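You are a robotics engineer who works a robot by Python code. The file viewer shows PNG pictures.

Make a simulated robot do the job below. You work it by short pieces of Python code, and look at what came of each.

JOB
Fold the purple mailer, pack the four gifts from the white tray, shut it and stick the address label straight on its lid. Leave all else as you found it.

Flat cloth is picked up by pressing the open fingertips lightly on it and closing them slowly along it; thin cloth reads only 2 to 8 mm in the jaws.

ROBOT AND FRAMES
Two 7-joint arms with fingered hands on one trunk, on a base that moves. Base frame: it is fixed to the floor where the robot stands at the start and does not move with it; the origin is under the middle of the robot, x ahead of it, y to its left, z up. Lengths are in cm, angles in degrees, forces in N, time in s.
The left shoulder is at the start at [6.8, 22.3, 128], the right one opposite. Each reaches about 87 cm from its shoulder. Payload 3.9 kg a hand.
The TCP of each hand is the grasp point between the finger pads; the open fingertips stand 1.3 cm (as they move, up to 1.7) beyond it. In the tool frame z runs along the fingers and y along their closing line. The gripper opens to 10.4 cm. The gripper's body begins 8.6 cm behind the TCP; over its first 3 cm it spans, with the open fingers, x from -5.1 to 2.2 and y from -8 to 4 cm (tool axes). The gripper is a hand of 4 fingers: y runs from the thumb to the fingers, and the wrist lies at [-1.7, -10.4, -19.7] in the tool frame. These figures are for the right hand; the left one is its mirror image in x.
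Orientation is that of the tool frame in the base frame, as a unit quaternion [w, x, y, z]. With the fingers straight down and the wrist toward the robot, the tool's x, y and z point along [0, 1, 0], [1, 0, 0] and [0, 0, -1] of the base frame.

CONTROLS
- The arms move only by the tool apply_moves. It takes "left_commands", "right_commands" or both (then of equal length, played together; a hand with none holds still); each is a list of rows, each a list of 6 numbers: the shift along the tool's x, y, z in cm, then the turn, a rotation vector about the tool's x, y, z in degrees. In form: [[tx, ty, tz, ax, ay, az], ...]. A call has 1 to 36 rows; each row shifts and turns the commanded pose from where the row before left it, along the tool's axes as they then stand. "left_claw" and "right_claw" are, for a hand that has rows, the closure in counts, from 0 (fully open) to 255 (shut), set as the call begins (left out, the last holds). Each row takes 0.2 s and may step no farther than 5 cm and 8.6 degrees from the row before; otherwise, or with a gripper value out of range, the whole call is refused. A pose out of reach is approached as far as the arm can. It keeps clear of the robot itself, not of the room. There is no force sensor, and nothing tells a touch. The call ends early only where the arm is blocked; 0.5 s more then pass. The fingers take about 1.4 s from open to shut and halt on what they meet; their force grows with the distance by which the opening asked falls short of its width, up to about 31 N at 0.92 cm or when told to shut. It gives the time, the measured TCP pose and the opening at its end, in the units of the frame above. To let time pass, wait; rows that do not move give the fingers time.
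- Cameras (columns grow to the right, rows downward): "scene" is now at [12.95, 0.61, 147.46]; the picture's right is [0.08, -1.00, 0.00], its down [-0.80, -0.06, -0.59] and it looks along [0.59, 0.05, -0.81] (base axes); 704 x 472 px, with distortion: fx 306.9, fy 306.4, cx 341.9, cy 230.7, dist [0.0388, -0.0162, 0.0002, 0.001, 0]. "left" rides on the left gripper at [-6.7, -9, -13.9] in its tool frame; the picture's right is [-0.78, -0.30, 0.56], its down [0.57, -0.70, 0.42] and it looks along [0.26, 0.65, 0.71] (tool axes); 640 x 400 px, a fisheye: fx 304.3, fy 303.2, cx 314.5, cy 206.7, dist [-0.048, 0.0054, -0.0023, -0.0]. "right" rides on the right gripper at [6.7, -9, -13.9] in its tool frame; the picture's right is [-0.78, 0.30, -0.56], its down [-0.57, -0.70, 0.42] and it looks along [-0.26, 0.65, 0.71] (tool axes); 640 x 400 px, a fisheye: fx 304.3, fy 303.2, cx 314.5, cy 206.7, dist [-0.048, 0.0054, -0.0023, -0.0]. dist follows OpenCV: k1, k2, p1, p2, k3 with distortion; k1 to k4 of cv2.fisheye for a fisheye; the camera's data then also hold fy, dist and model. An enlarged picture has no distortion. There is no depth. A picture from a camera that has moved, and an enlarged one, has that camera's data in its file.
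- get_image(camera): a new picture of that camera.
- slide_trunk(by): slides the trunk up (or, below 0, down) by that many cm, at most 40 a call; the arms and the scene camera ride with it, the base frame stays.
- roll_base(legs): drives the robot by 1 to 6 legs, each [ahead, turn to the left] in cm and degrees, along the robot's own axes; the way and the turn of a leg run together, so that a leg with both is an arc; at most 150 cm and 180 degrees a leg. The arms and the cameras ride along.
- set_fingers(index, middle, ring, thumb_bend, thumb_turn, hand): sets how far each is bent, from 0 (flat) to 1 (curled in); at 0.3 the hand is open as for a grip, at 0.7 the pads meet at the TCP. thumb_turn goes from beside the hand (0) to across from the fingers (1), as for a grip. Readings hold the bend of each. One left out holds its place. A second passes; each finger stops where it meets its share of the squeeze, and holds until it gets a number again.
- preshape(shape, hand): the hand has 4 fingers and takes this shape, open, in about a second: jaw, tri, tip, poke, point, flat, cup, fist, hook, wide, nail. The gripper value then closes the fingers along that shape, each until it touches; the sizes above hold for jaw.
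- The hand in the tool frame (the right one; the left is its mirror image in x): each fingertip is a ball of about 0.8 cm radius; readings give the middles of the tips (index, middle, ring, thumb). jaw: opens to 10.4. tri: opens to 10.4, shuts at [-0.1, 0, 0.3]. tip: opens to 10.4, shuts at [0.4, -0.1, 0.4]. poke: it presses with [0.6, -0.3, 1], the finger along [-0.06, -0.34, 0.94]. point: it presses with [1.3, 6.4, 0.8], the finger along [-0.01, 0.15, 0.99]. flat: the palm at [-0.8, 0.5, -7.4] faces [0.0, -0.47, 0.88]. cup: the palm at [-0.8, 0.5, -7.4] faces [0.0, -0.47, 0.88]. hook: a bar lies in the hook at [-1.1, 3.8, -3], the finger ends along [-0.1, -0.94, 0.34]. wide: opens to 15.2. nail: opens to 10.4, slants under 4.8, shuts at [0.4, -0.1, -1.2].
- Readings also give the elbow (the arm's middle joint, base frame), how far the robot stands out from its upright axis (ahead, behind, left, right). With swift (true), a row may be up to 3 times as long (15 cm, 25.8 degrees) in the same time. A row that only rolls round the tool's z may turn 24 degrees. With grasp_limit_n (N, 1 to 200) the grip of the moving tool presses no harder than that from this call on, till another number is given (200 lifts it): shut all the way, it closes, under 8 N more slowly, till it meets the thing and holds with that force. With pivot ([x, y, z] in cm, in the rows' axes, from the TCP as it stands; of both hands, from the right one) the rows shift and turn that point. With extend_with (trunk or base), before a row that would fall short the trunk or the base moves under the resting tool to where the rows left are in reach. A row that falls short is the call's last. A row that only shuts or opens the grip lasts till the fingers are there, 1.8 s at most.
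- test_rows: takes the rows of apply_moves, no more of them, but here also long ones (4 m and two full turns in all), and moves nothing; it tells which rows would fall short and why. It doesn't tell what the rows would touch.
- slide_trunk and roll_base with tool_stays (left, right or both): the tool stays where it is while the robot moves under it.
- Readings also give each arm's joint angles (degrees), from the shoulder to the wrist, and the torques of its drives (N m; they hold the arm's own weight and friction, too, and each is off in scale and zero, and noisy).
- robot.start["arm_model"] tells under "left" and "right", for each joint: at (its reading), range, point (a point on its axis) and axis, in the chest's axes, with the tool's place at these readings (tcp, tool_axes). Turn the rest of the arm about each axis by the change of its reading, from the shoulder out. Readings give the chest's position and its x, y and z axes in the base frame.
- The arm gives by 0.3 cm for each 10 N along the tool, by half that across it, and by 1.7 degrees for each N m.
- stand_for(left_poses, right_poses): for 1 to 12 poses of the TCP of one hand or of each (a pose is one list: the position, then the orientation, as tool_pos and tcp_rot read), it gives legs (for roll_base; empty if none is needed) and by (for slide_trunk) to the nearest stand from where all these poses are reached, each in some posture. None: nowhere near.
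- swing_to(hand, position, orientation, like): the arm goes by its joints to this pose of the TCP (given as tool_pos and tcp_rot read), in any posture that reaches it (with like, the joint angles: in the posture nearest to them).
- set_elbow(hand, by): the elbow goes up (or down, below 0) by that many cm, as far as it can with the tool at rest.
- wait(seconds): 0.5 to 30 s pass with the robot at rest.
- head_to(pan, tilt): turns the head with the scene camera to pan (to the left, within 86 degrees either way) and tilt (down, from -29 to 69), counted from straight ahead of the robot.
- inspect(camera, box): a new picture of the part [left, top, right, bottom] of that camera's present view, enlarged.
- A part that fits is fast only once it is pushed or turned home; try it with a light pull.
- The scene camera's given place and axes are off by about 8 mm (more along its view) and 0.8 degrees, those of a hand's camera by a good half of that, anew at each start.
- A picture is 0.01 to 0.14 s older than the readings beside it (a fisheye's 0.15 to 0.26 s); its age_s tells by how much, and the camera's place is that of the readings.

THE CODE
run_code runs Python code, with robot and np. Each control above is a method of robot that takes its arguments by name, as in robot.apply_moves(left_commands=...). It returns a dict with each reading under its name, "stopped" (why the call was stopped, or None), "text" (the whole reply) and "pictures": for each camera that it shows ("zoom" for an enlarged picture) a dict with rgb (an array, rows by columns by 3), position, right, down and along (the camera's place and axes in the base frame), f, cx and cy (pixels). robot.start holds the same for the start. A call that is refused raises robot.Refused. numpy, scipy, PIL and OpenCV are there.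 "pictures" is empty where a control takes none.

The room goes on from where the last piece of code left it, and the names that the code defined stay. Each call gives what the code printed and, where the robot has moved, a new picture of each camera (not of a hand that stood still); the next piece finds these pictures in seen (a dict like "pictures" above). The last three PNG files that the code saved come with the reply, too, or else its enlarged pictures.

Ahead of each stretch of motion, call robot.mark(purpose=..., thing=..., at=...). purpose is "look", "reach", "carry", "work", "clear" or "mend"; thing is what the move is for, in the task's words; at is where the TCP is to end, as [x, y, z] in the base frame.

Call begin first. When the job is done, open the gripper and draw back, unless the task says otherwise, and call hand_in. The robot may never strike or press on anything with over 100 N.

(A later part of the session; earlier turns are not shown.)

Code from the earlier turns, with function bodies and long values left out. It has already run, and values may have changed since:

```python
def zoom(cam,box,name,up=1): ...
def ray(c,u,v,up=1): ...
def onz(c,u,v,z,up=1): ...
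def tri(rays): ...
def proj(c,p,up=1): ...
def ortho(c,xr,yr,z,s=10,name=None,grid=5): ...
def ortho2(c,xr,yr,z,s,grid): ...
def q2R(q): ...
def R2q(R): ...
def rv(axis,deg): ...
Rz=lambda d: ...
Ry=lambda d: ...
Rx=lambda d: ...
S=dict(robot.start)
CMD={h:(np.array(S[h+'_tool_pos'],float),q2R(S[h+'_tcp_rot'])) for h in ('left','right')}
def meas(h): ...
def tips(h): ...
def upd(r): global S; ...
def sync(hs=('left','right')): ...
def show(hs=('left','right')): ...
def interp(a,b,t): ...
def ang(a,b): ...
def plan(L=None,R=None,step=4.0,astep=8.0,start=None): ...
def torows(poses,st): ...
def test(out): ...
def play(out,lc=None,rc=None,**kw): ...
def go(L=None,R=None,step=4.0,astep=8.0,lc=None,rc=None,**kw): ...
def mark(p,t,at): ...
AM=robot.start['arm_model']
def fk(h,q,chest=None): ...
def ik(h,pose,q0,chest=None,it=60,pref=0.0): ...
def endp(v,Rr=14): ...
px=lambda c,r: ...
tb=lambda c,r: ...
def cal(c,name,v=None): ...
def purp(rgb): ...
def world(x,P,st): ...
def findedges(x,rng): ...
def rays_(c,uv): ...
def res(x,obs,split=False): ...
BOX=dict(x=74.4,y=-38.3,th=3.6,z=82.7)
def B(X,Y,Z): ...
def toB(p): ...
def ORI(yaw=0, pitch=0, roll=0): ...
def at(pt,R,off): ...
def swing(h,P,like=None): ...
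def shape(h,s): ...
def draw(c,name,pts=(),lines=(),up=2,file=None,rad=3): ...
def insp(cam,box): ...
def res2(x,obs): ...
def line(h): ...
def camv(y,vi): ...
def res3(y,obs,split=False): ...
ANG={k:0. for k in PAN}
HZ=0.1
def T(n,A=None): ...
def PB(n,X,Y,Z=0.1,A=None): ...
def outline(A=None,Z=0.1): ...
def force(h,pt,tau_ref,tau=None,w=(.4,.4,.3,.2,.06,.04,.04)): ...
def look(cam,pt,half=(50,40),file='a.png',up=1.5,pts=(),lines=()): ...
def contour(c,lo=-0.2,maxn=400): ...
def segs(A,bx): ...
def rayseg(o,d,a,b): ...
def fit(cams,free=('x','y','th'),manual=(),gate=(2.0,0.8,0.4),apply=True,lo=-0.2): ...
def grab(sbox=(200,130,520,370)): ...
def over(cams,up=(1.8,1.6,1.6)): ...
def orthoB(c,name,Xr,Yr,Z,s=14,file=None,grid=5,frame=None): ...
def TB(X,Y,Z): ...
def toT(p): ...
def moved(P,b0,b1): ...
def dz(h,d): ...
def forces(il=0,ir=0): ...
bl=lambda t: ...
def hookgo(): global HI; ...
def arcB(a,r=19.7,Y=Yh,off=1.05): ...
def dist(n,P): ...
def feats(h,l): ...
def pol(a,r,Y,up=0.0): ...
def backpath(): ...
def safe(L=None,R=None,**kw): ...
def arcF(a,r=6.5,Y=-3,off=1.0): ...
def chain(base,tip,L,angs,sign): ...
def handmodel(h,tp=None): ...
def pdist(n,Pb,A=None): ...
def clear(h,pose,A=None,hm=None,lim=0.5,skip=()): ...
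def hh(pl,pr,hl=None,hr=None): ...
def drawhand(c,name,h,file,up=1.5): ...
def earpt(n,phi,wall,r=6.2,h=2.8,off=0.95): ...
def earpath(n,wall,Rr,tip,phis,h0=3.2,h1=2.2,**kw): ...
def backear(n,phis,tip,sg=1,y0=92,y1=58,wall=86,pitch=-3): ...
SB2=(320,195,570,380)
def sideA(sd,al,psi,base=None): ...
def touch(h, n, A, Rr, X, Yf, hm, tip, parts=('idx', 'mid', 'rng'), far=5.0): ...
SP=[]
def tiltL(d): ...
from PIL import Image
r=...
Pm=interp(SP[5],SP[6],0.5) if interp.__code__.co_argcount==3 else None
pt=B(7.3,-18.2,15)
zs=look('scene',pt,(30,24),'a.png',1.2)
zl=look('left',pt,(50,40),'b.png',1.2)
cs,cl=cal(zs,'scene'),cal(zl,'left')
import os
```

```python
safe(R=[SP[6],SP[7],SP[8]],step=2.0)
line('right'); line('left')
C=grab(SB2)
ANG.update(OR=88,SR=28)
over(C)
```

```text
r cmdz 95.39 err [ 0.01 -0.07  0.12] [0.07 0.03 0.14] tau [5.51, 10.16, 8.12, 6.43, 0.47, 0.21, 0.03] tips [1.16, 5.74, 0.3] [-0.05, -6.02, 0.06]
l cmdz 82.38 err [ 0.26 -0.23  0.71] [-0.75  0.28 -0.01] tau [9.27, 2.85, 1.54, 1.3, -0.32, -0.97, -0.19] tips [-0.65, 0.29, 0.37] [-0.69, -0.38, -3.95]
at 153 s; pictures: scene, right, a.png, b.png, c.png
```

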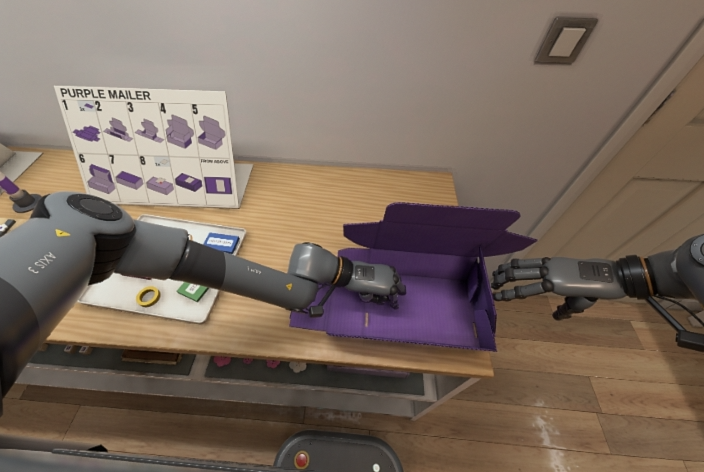

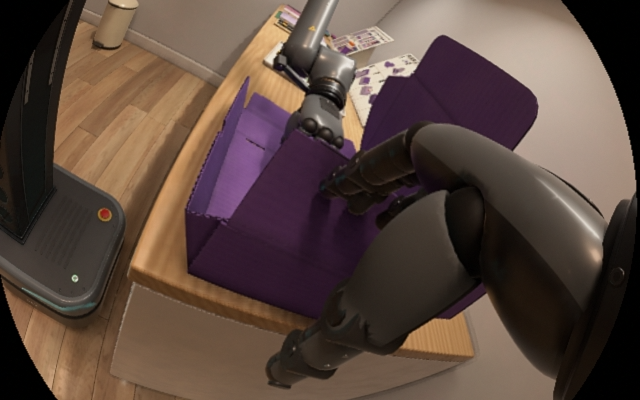

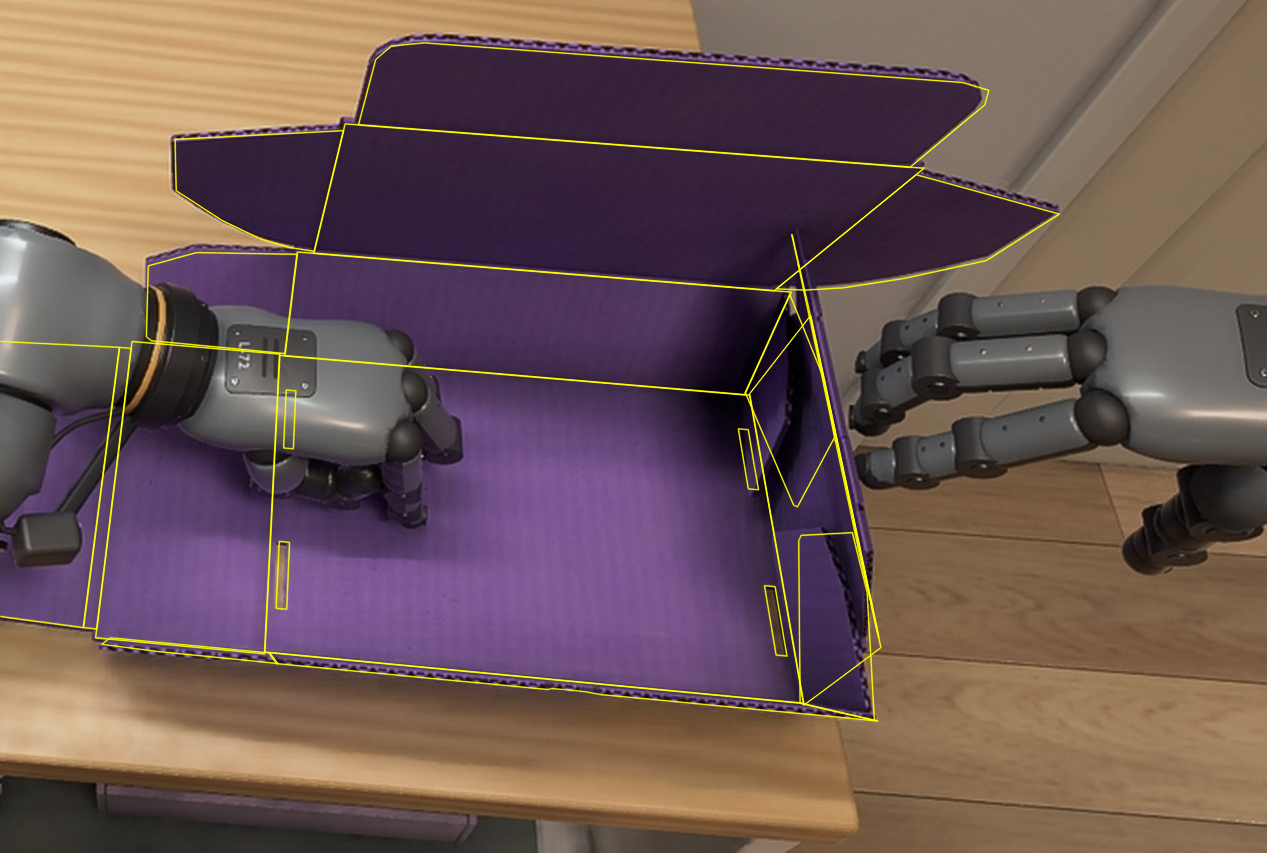

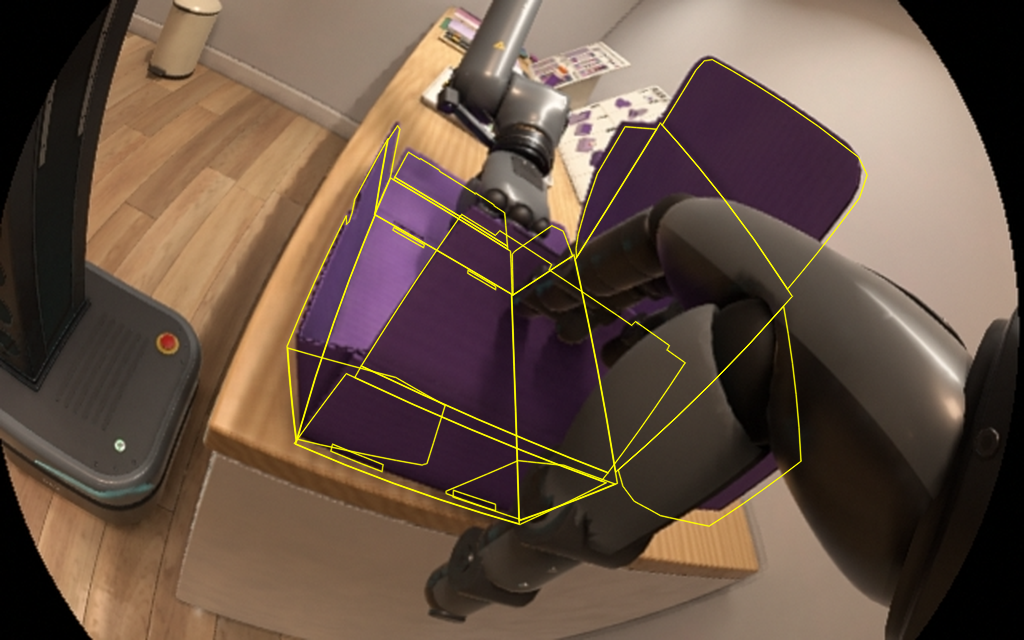

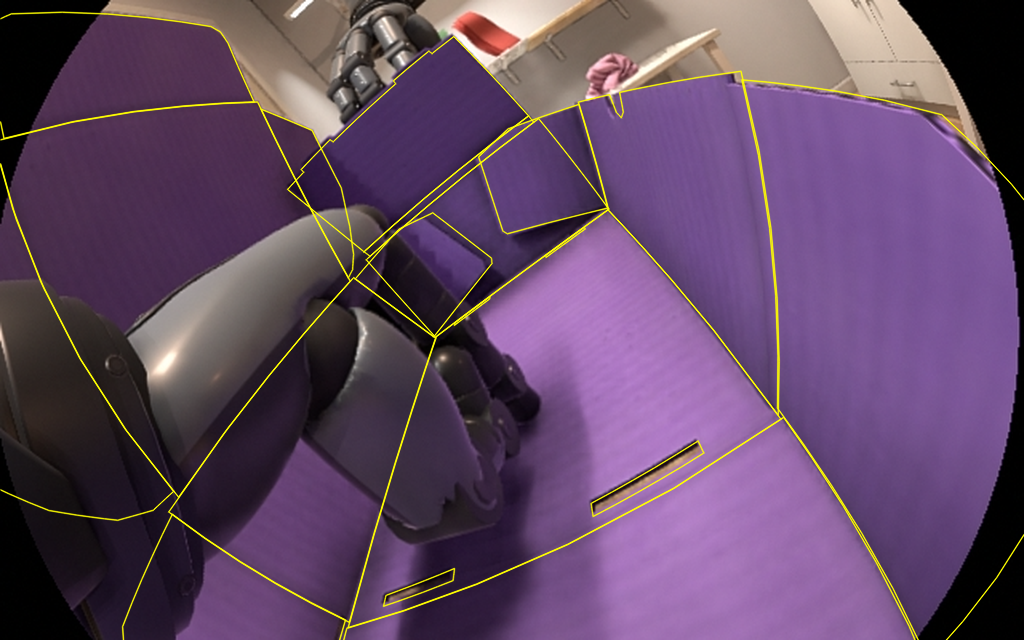

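```python
safe(R=[SP[9],SP[10],SP[11]],step=1.5)
line('right'); line('left')
C=grab(SB2)
ANG.update(OR=91,SR=88)
over(C)
```

```text
r cmdz 91.23 err [-0.05 -0.15  0.65] [ 1.15 -0.21  0.47] tau [4.82, 6.49, 4.01, 3.74, -0.91, 0.62, -0.09] tips [1.2, 5.46, 0.42] [-0.05, -6.02, 0.06]
l cmdz 82.38 err [ 0.22 -0.24  0.72] [-0.63  0.03 -0.06] tau [8.97, 2.65, 1.58, 2.54, -0.44, -0.77, -0.11] tips [-0.68, 0.21, 0.4] [-0.69, -0.38, -3.95]
at 155 s; pictures: scene, right, a.png, b.png, c.png
```

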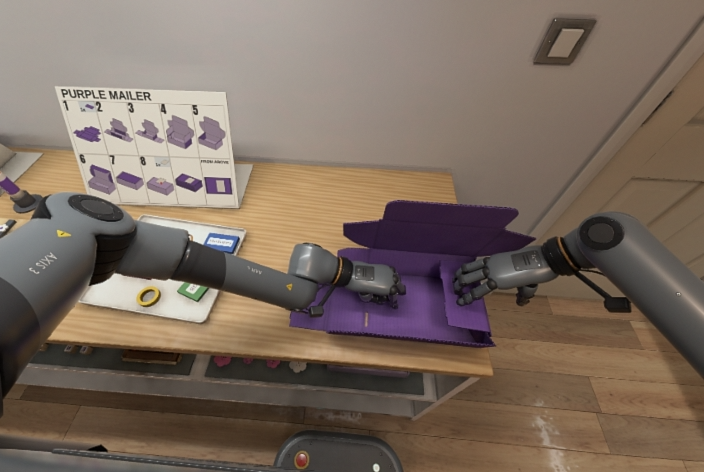

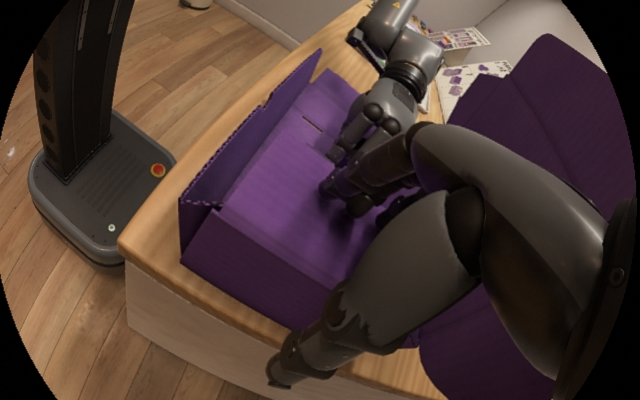

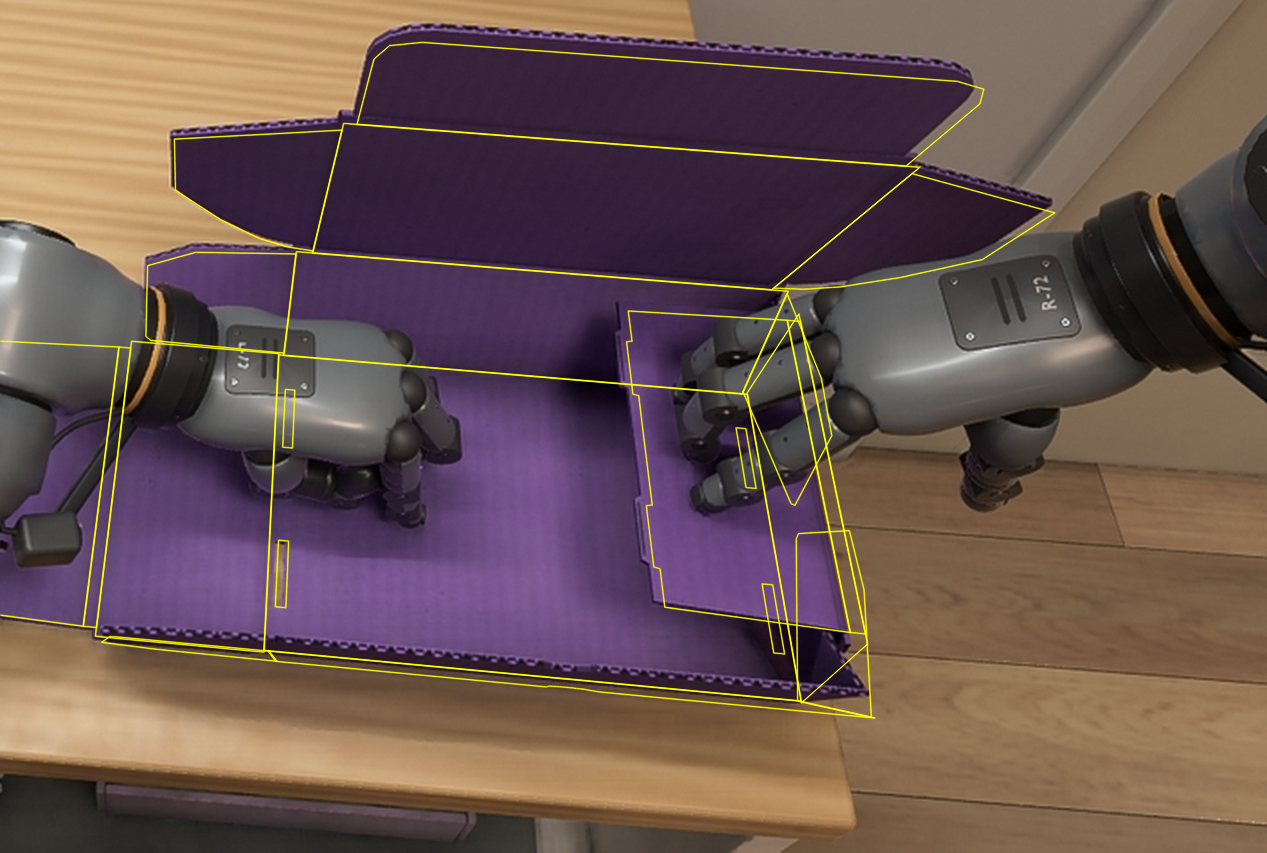

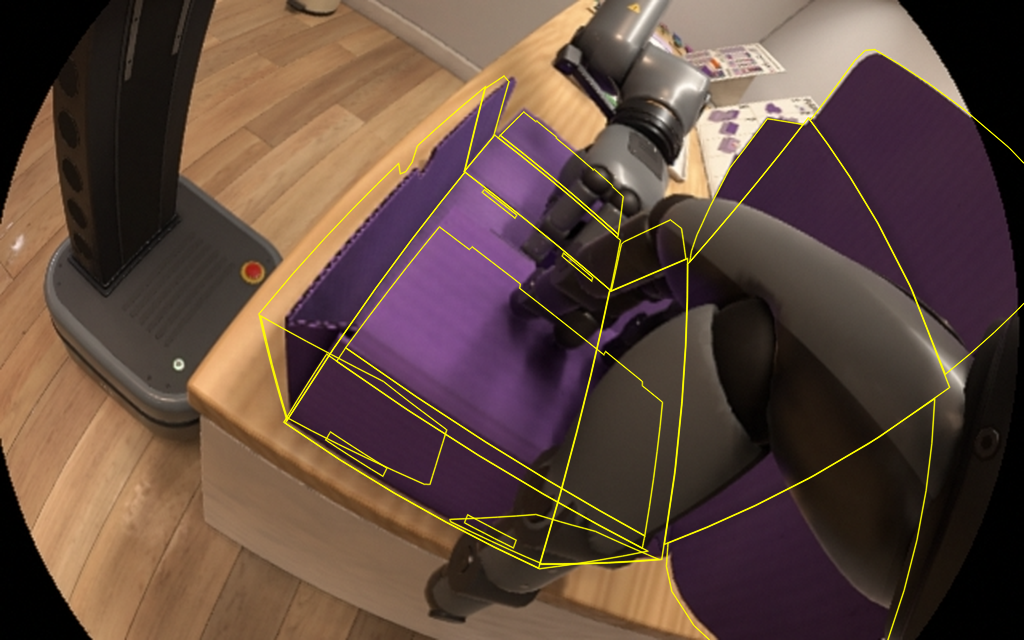

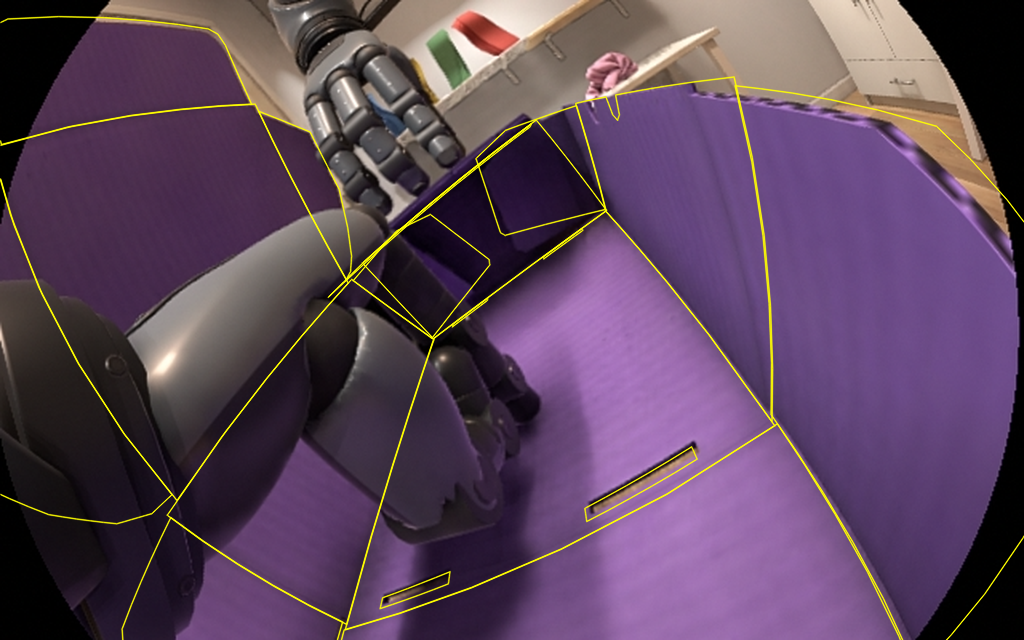

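```python
zl=look('left',B(0,-11,5),(95,75),'a.png',1.6)
zs=look('scene',B(0,-10,6),(55,55),'b.png',1.6)
zr=look('right',B(-6,-11,7),(70,60),'c.png',1.4)
fit(C,free=('F','lid'),lo=-0.04)
print(force('right',meas('right')[0]+meas('right')[1]@np.array([-1,5.6,0.4]),np.array([5.51, 10.16, 8.12, 6.43, 0.47, 0.21, 0.03])))
print([np.round(toB(meas('right')[0]+meas('right')[1]@np.array(t)),2) for t in S['right_fingertips']])
print(hh('right') if False else clear('right',meas('right'),lim=0.6))
```

```text
fit {'F': 74.73, 'lid': 24.44} n [(378, 400), (310, 400), (318, 400)] rms 0.14 
(array([-4.67, -3.63, 15.34]), 9.226900771981565)
[array([-2.77, -6.2 ,  9.56]), array([-0.46, -5.94,  9.65]), array([ 1.86, -5.69, 10.  ]), array([ -1.45, -17.68,   9.7 ])]
{'IR:idx3': 0.5, 'IR:mid3': 0.6}
at 155 s; pictures: a.png, b.png, c.png
```

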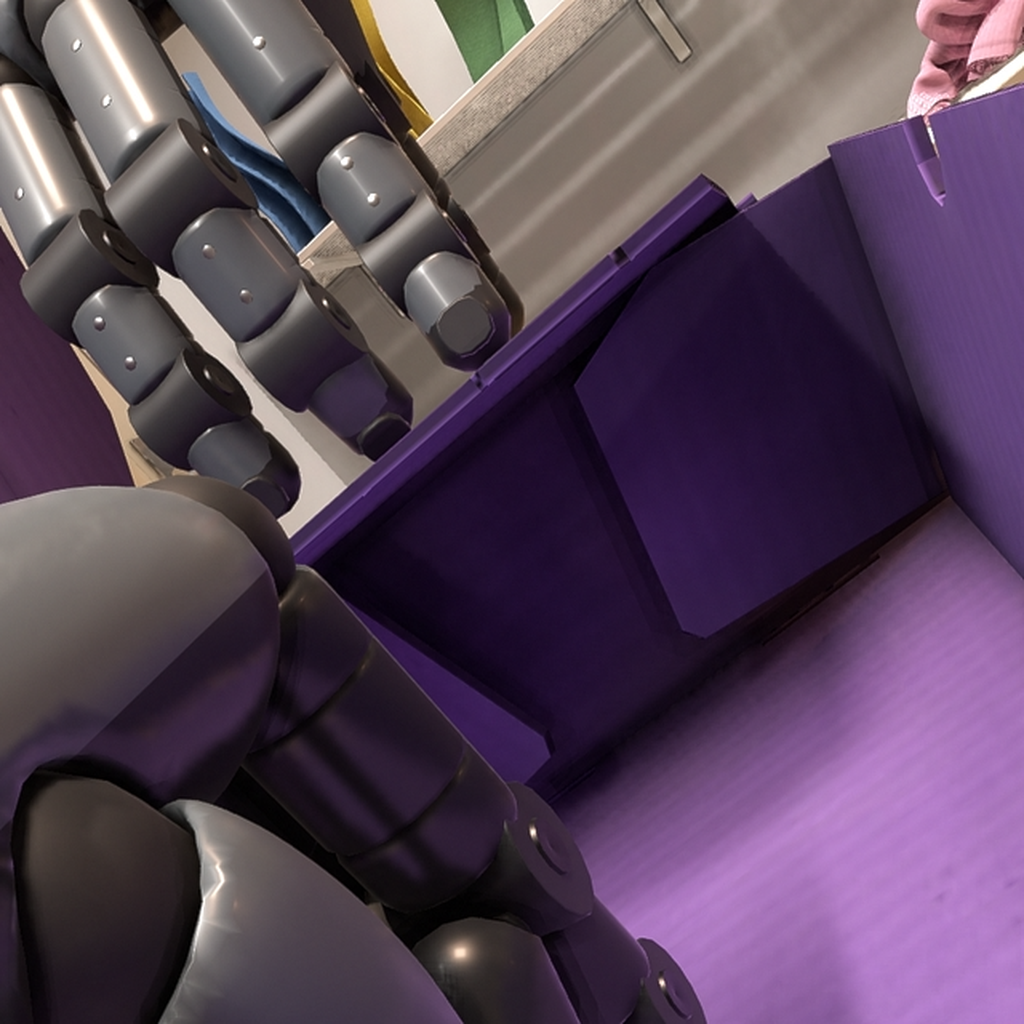

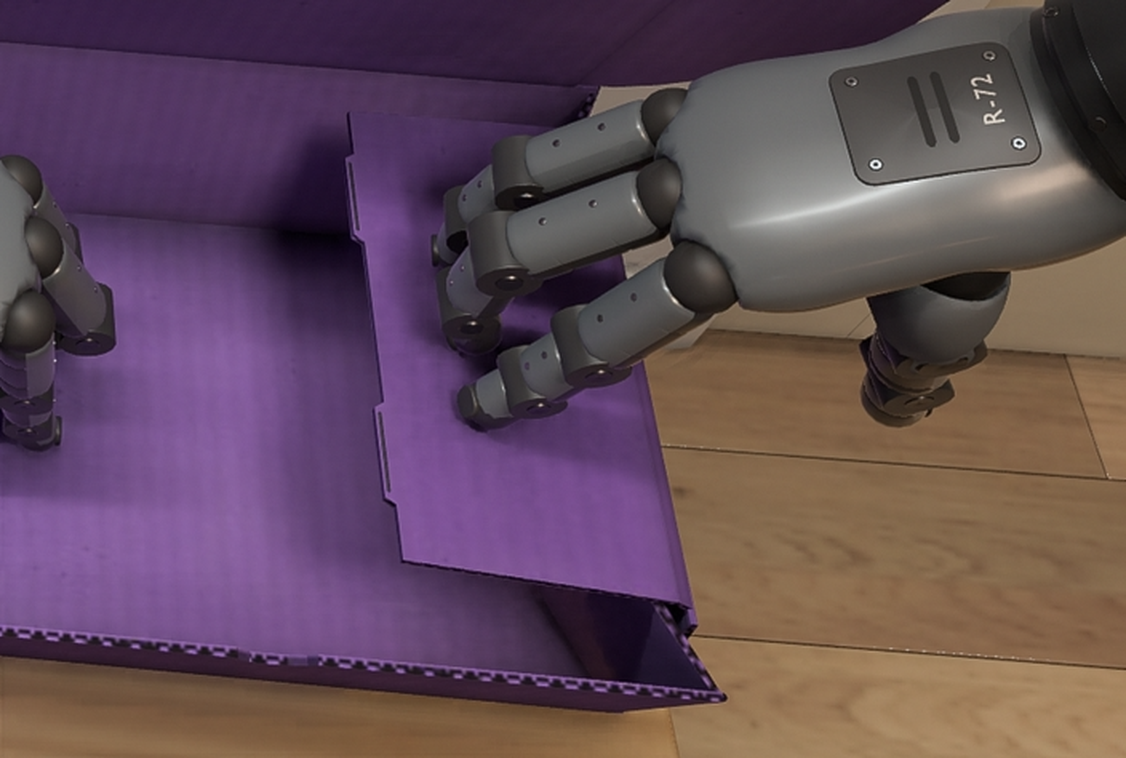

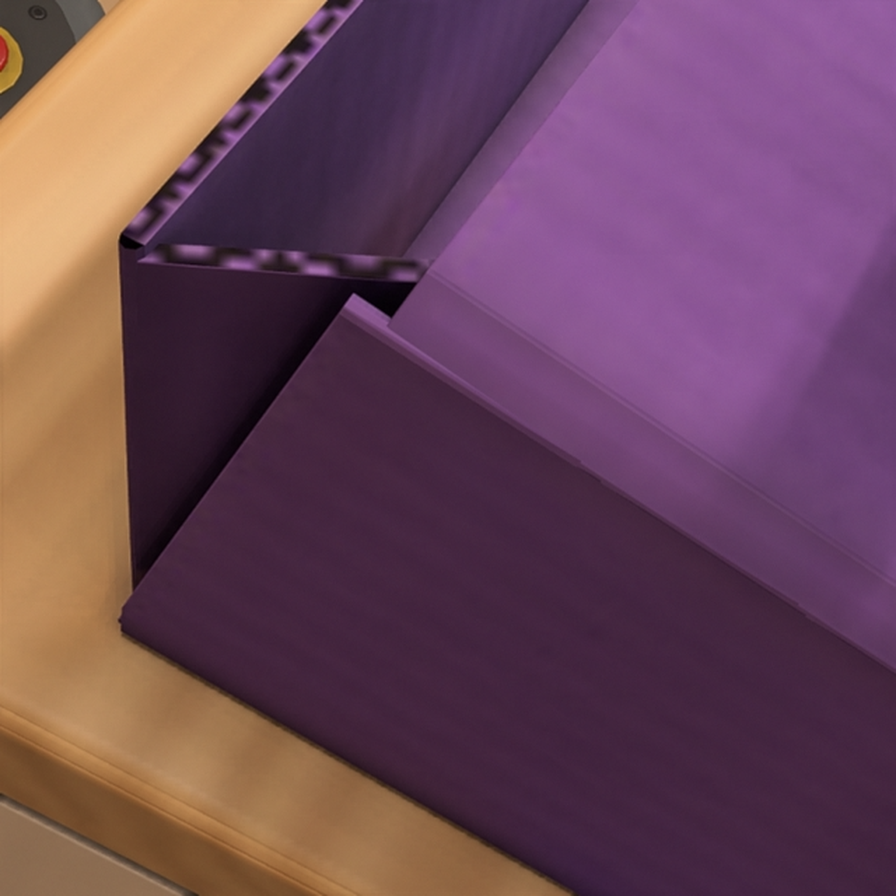

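```python
ANG.update(FeR=108,BeR=108,SR=84)
man=[('left',zl,1.6,575,383,'FeR',(-13.93,-19.55)),('left',zl,1.6,680,632,'FeR',(-8.45,-19.55)),('left',zl,1.6,548,740,'BeR',(8.5,-19.48)),
('scene',zs,1.6,401,560,'IR',(-7.28,-28.5)),('scene',zs,1.6,349,113,'IR',(7.28,-28.5)),('right',zr,1.4,352,300,'OR',(-8,-20.25)),('right',zr,1.4,127,240,'F',(-15.75,-12.16)),('left',zl,1.6,705,180,'IR',(-7.28,-28.5)),('left',zl,1.6,830,147,'F',(-15.75,-12.16))]
fit(C,free=('F','B','lid','FeR','BeR','OR','SR'),manual=man,lo=-0.04)
for n,xy in [('FeR',(-15.2,-17.1)),('FeR',(-13.93,-19.55)),('BeR',(15.05,-17.07)),('BeR',(13.83,-19.48))]:
    p=PB(n,*xy); print(n,p,dist('IR',B(*p)))
print(HZ, PB('IR',0,-20.88), PB('SR',0,-20.25))
draw(zl,'left',lines=outline(),up=1.6,file='a.png');draw(zs,'scene',lines=outline(),up=1.6,file='b.png');draw(zr,'right',lines=outline(),up=1.4,file='c.png')
```

```text
fit {'F': 74.72, 'B': 79.8, 'lid': 22.33, 'FeR': 122.09, 'BeR': 119.76, 'OR': 92.92, 'SR': 80.88} n [(369, 400), (311, 400), (349, 400)] rms 0.16 ('man', array([0.05, 0.16, 0.45, 0.45, 0.42, 0.56, 0.34, 0.21, 0.06]))
FeR [-5.75 -9.44  8.24] [ -5.75 -22.74   0.14]
FeR [-3.42 -8.14  7.56] [ -3.42 -23.96   0.95]
BeR [ 4.89 -9.56  7.89] [  4.89 -22.59   0.48]
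BeR [ 2.62 -8.36  7.06] [  2.62 -23.69   1.43]
0.1 [  0.   -11.3    8.08] [  0.   -11.93   8.01]
at 155 s; pictures: a.png, b.png, c.png
```

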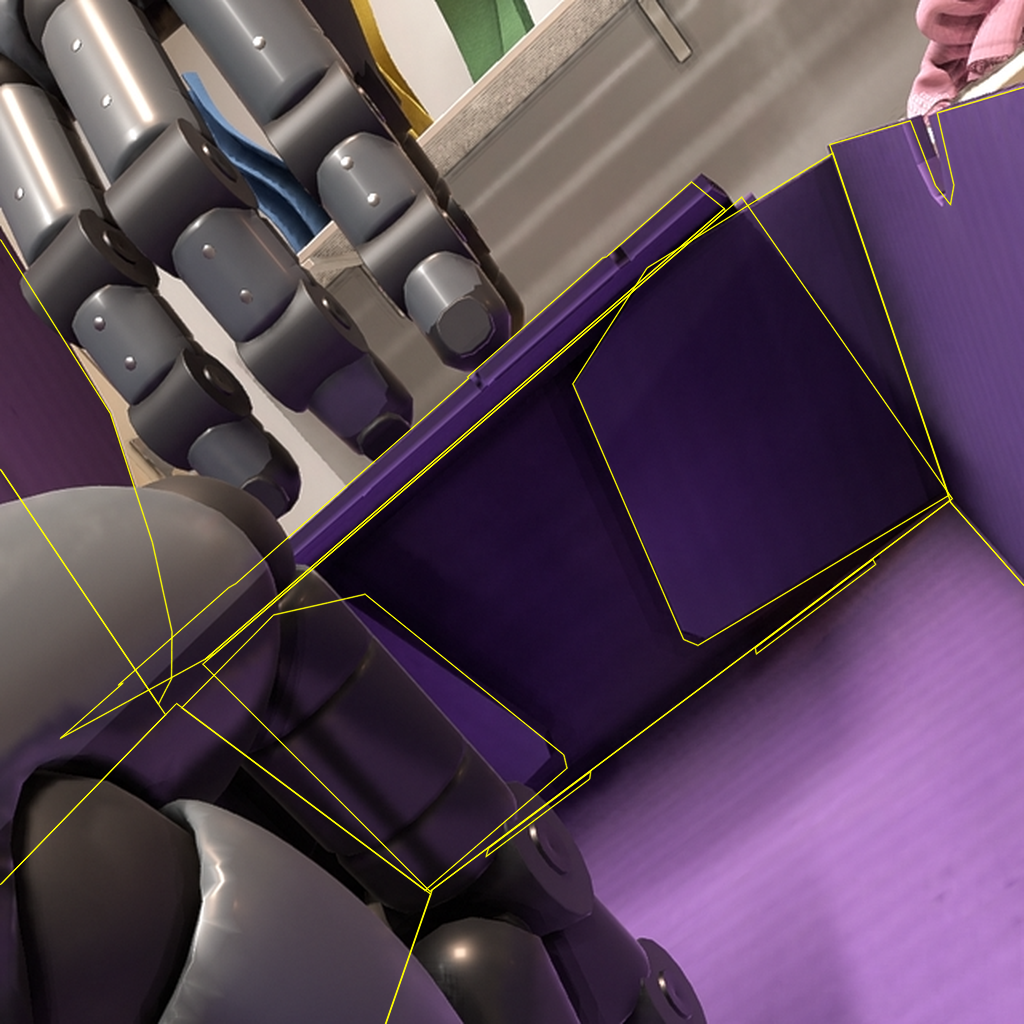

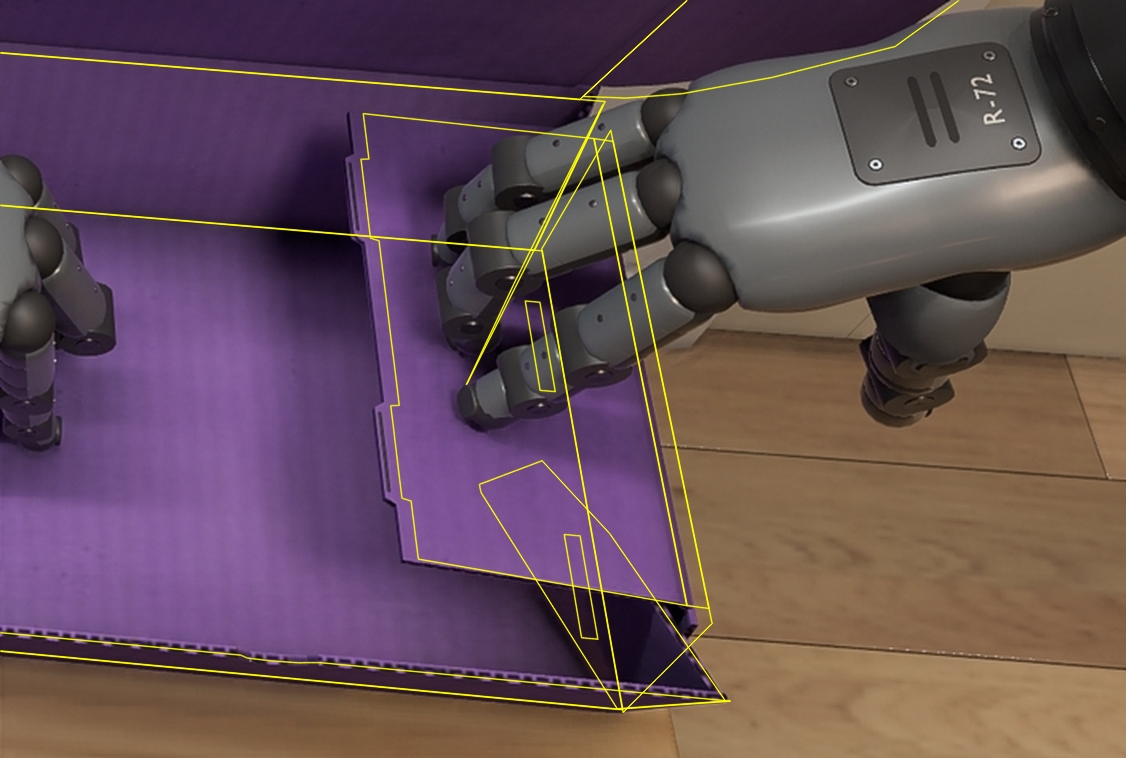

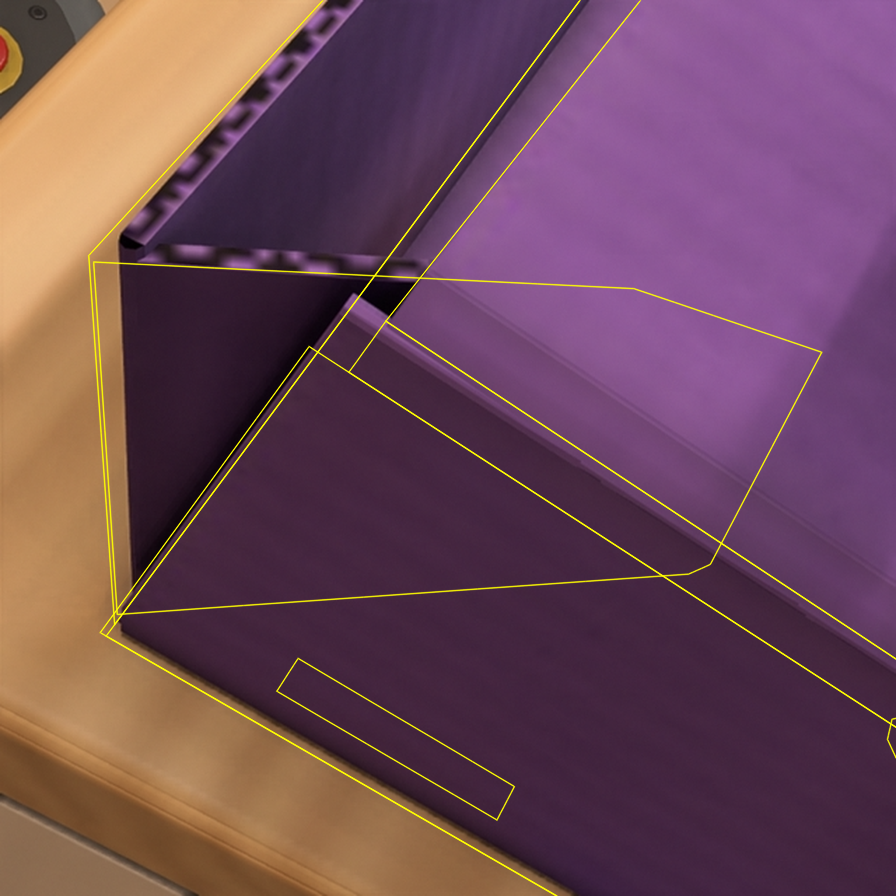

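```python
ANG.update(OR=96,SR=78)
hl=handmodel('left'); LTn=np.array([-0.66,-0.05,0.23])
print('tips',S['left_fingertips'],'q',S['left_joint angles'], AM['left']['range'])
print('cur tip',toB(CMD['left'][0]+CMD['left'][1]@LTn))
for yaw,pitch in [(-85,28),(-60,20),(-45,20),(-30,15)]:
    Rr=ORI(yaw,pitch)
    A=dict(ANG); A['F']=90
    P=at(B(-8.9,2.5,6.4),Rr,LTn)
    q,e,mg,pts=ik('left',P,S['left_joint angles'])
    print(yaw,pitch,clear('left',P,A,hl,0.8),np.round(q),round(e,2),round(mg))
```

```text
tips [[-0.68, 0.21, 0.4], [1.09, -0.39, -4.48], [3.06, -0.67, -5.45], [-0.69, -0.38, -3.95]] q [58.6, 34.7, -108.5, 86.6, 37.4, 20.7, 19.1] [[-66.0, 170.0], [-23.0, 147.0], [-147.0, 147.0], [2.0, 144.0], [-164.0, 164.0], [-115.0, 115.0], [-172.0, 172.0]]
cur tip [-0.83  6.22  0.15]
-85 28 {'F:idx2': 0.1, 'F:idx3': 0.0, 'F:mid2': 0.6, 'F:mid3': 0.6, 'F:th0': 0.3, 'F:th1': 0.1, 'F:th2': 0.1} [ 40.  41. -88. 111.  33.  -7.   9.] 0.0 33
-60 20 {'F:idx2': -0.3, 'F:idx3': -0.3, 'F:mid2': 0.6, 'F:mid3': 0.7} [  7.  27. -67. 115.   1. -37.  19.] 0.0 29
-45 20 {'F:idx2': -0.5, 'F:idx3': -0.4, 'F:mid2': 0.7, 'F:mid3': 0.7} [-10.  15. -62. 112. -20. -40.  23.] 0.0 32
-30 15 {'F:idx2': -0.7, 'F:idx3': -0.7, 'F:mid2': 0.8} [-15.   6. -63. 108. -37. -50.  35.] 0.0 29
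at 155 s; pictures: none, as the robot has not moved
```

```python
def chk(h,out,A=None,hm=None,lim=0.4,skip=()):
    for i,P in enumerate(out[h]):
        c=clear(h,P,A,hm,lim,skip)
        if c: print(h[0],i,c)
LP=[at(B(-1.2,6.1,4.0),ORI(-84,28),LTn),at(B(-3.2,5.5,8.0),ORI(-81,27),LTn),at(B(-6.5,4.5,10.0),ORI(-77,27),LTn),at(B(-10.0,3.5,9.9),ORI(-74,26),LTn),at(B(-11.7,3,8.4),ORI(-72,26),LTn),at(B(-11.3,2.8,6.5),ORI(-72,26),LTn)]
R1=(CMD['right'][0]+Rz(BOX['th'])@np.array([0,-0.3,0.3]),CMD['right'][1])
out=plan(L=LP,step=4.0); chk('left',out,hm=hl); print(test(out)[:300], len(out['left']))
```

```text
l 6 {'F:idx2': 0.3, 'F:idx3': 0.3}
every row is in reach
left fingertips at the last pose, as now bent (base frame): [[60.4, -51.5, 88.5], [61.2, -48.4, 92.7], [62.8, -47.1, 93.3], [59.6, -49.2, 92.2]] 7
at 155 s; pictures: scene
```

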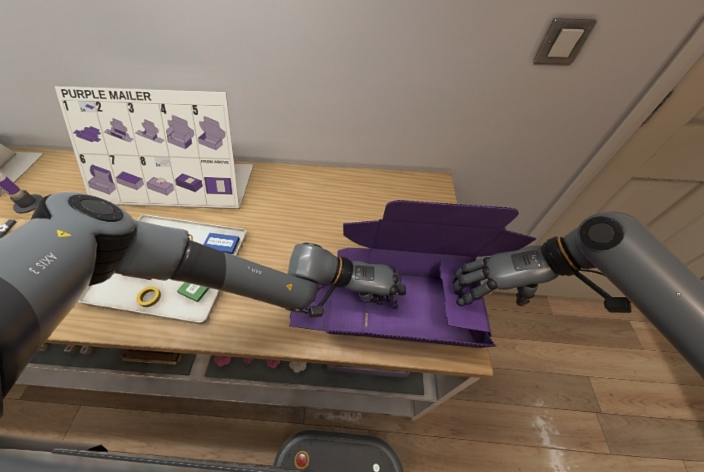

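```python
Lpush=at(B(-9.1,2.8,6.6),ORI(-72,26),LTn)
mark('reach','front wall of the purple mailer',LP[-1][0])
safe(L=LP,R=[None]*5+[R1],step=4.0)
mark('work','front wall of the purple mailer',Lpush[0])
R2=(R1[0]+Rz(BOX['th'])@np.array([0,-0.6,0.1]),R1[1])
safe(L=[Lpush],R=[R2],step=0.8)
line('right'); line('left')
C=grab(SB2)
ANG.update(F=88,OR=91,SR=86,FeR=95,BeR=100)
fit(C,free=('x','y','th','F','B','lid'),lo=-0.04)
zs=look('scene',B(0,-10,6),(55,55),'b.png',1.6,lines=outline())
zr=look('right',B(-6,-11,7),(70,60),'c.png',1.4,lines=outline())
draw(C[2][1],'left',lines=outline(),up=1.5,file='a.png');
```

```text
r cmdz 91.63 err [0.17 0.14 0.31] [ 0.8  -0.1   0.25] tau [5.33, 9.04, 5.83, 3.41, -1.12, -0.48, -0.1] tips [1.2, 5.46, 0.42] [-0.05, -6.02, 0.06]
l cmdz 88.83 err [-0.11 -0.04  0.17] [-0.2   0.11 -0.19] tau [7.83, 0.5, 6.12, 6.88, -0.82, 0.73, -0.11] tips [-0.82, 0.05, 0.29] [-0.75, -0.3, -4.01]
fit {'x': 72.07, 'y': -52.91, 'th': 2.48, 'F': 82.49, 'B': 78.72, 'lid': 22.88} n [(356, 400), (268, 400), (235, 400)] rms 0.15
at 158 s; pictures: scene, right, left, b.png, c.png, a.png
```

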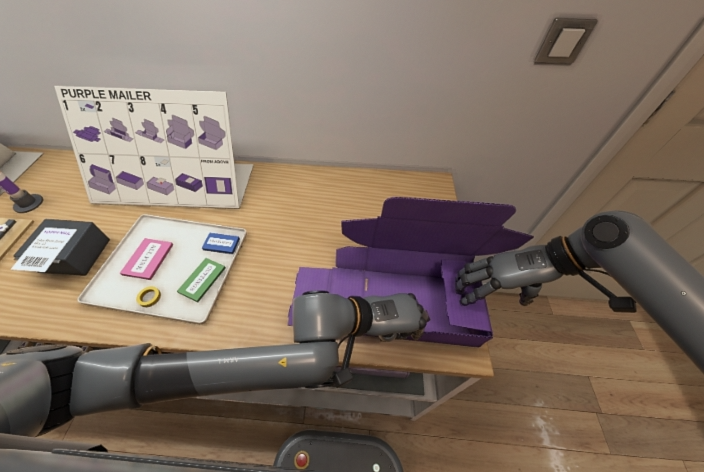

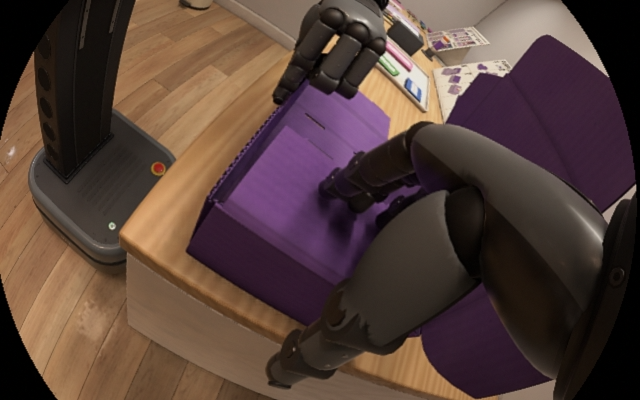

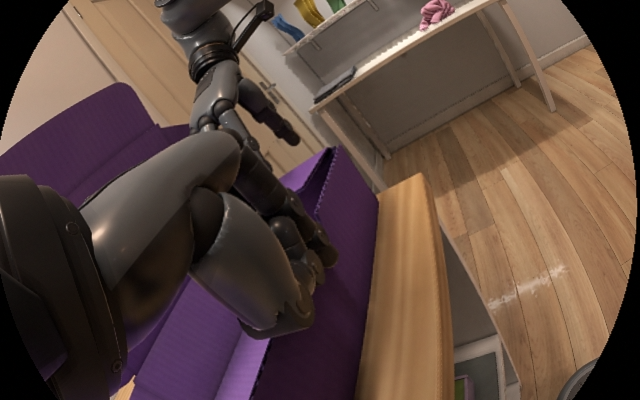

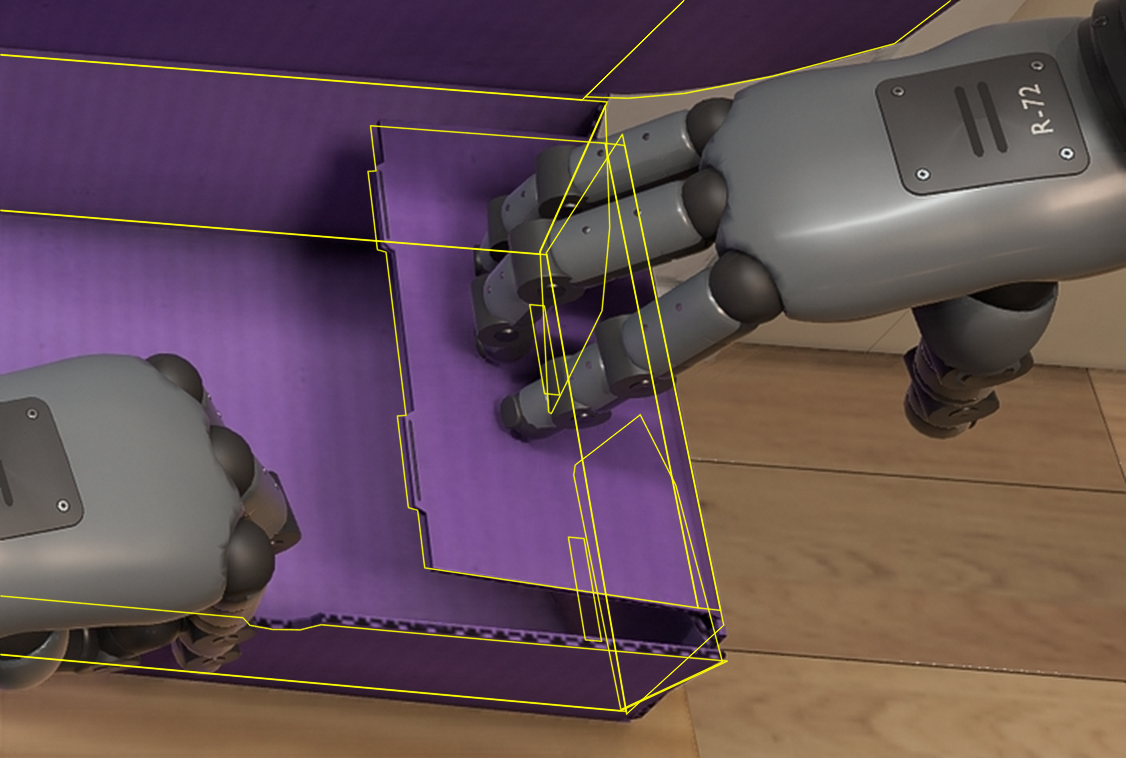

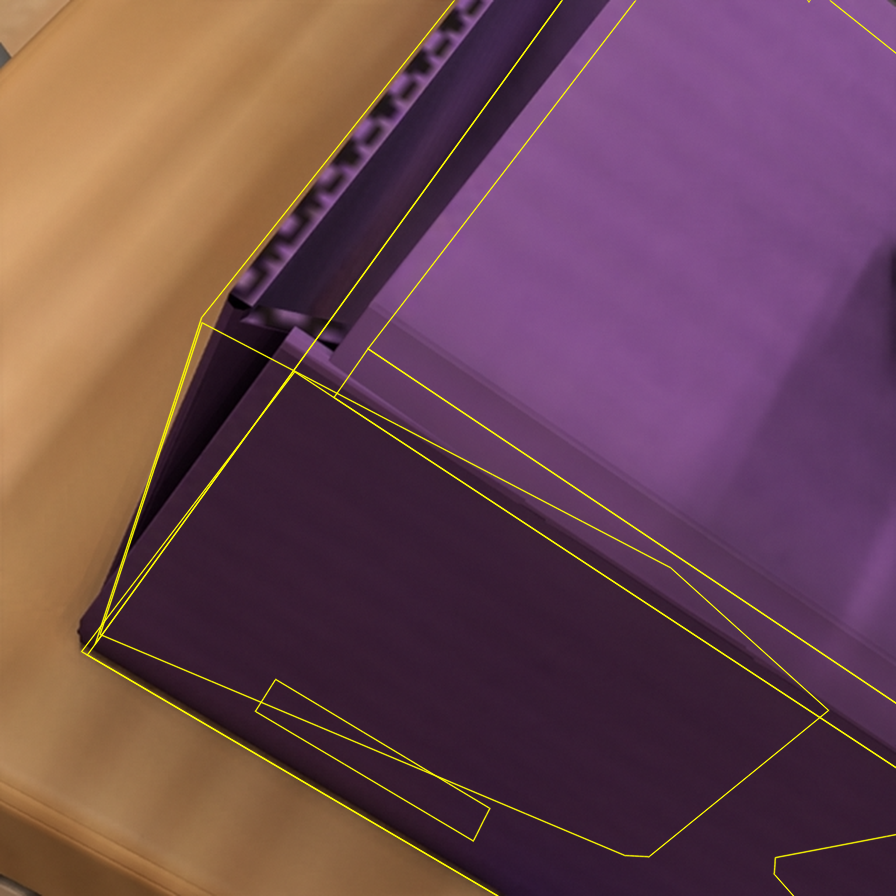

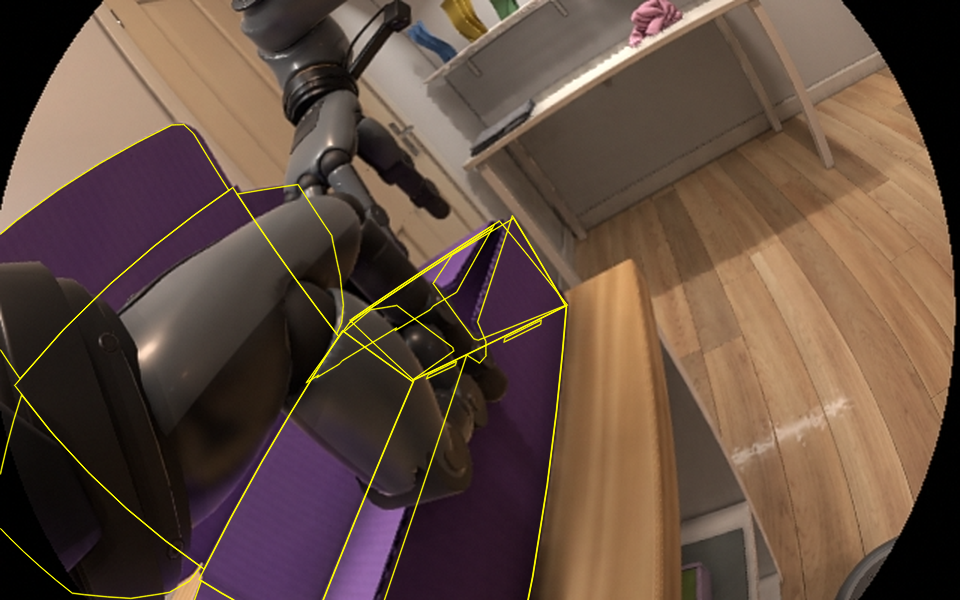

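```python
zs=look('scene',B(0,-10,6),(55,55),'b.png',1.6)
zr=look('right',B(-6,-11,7),(70,60),'c.png',1.4)
zl=look('left',B(-6,-11,5),(60,50),'a.png',1.4)
```

```text
at 158 s; pictures: b.png, c.png, a.png
```

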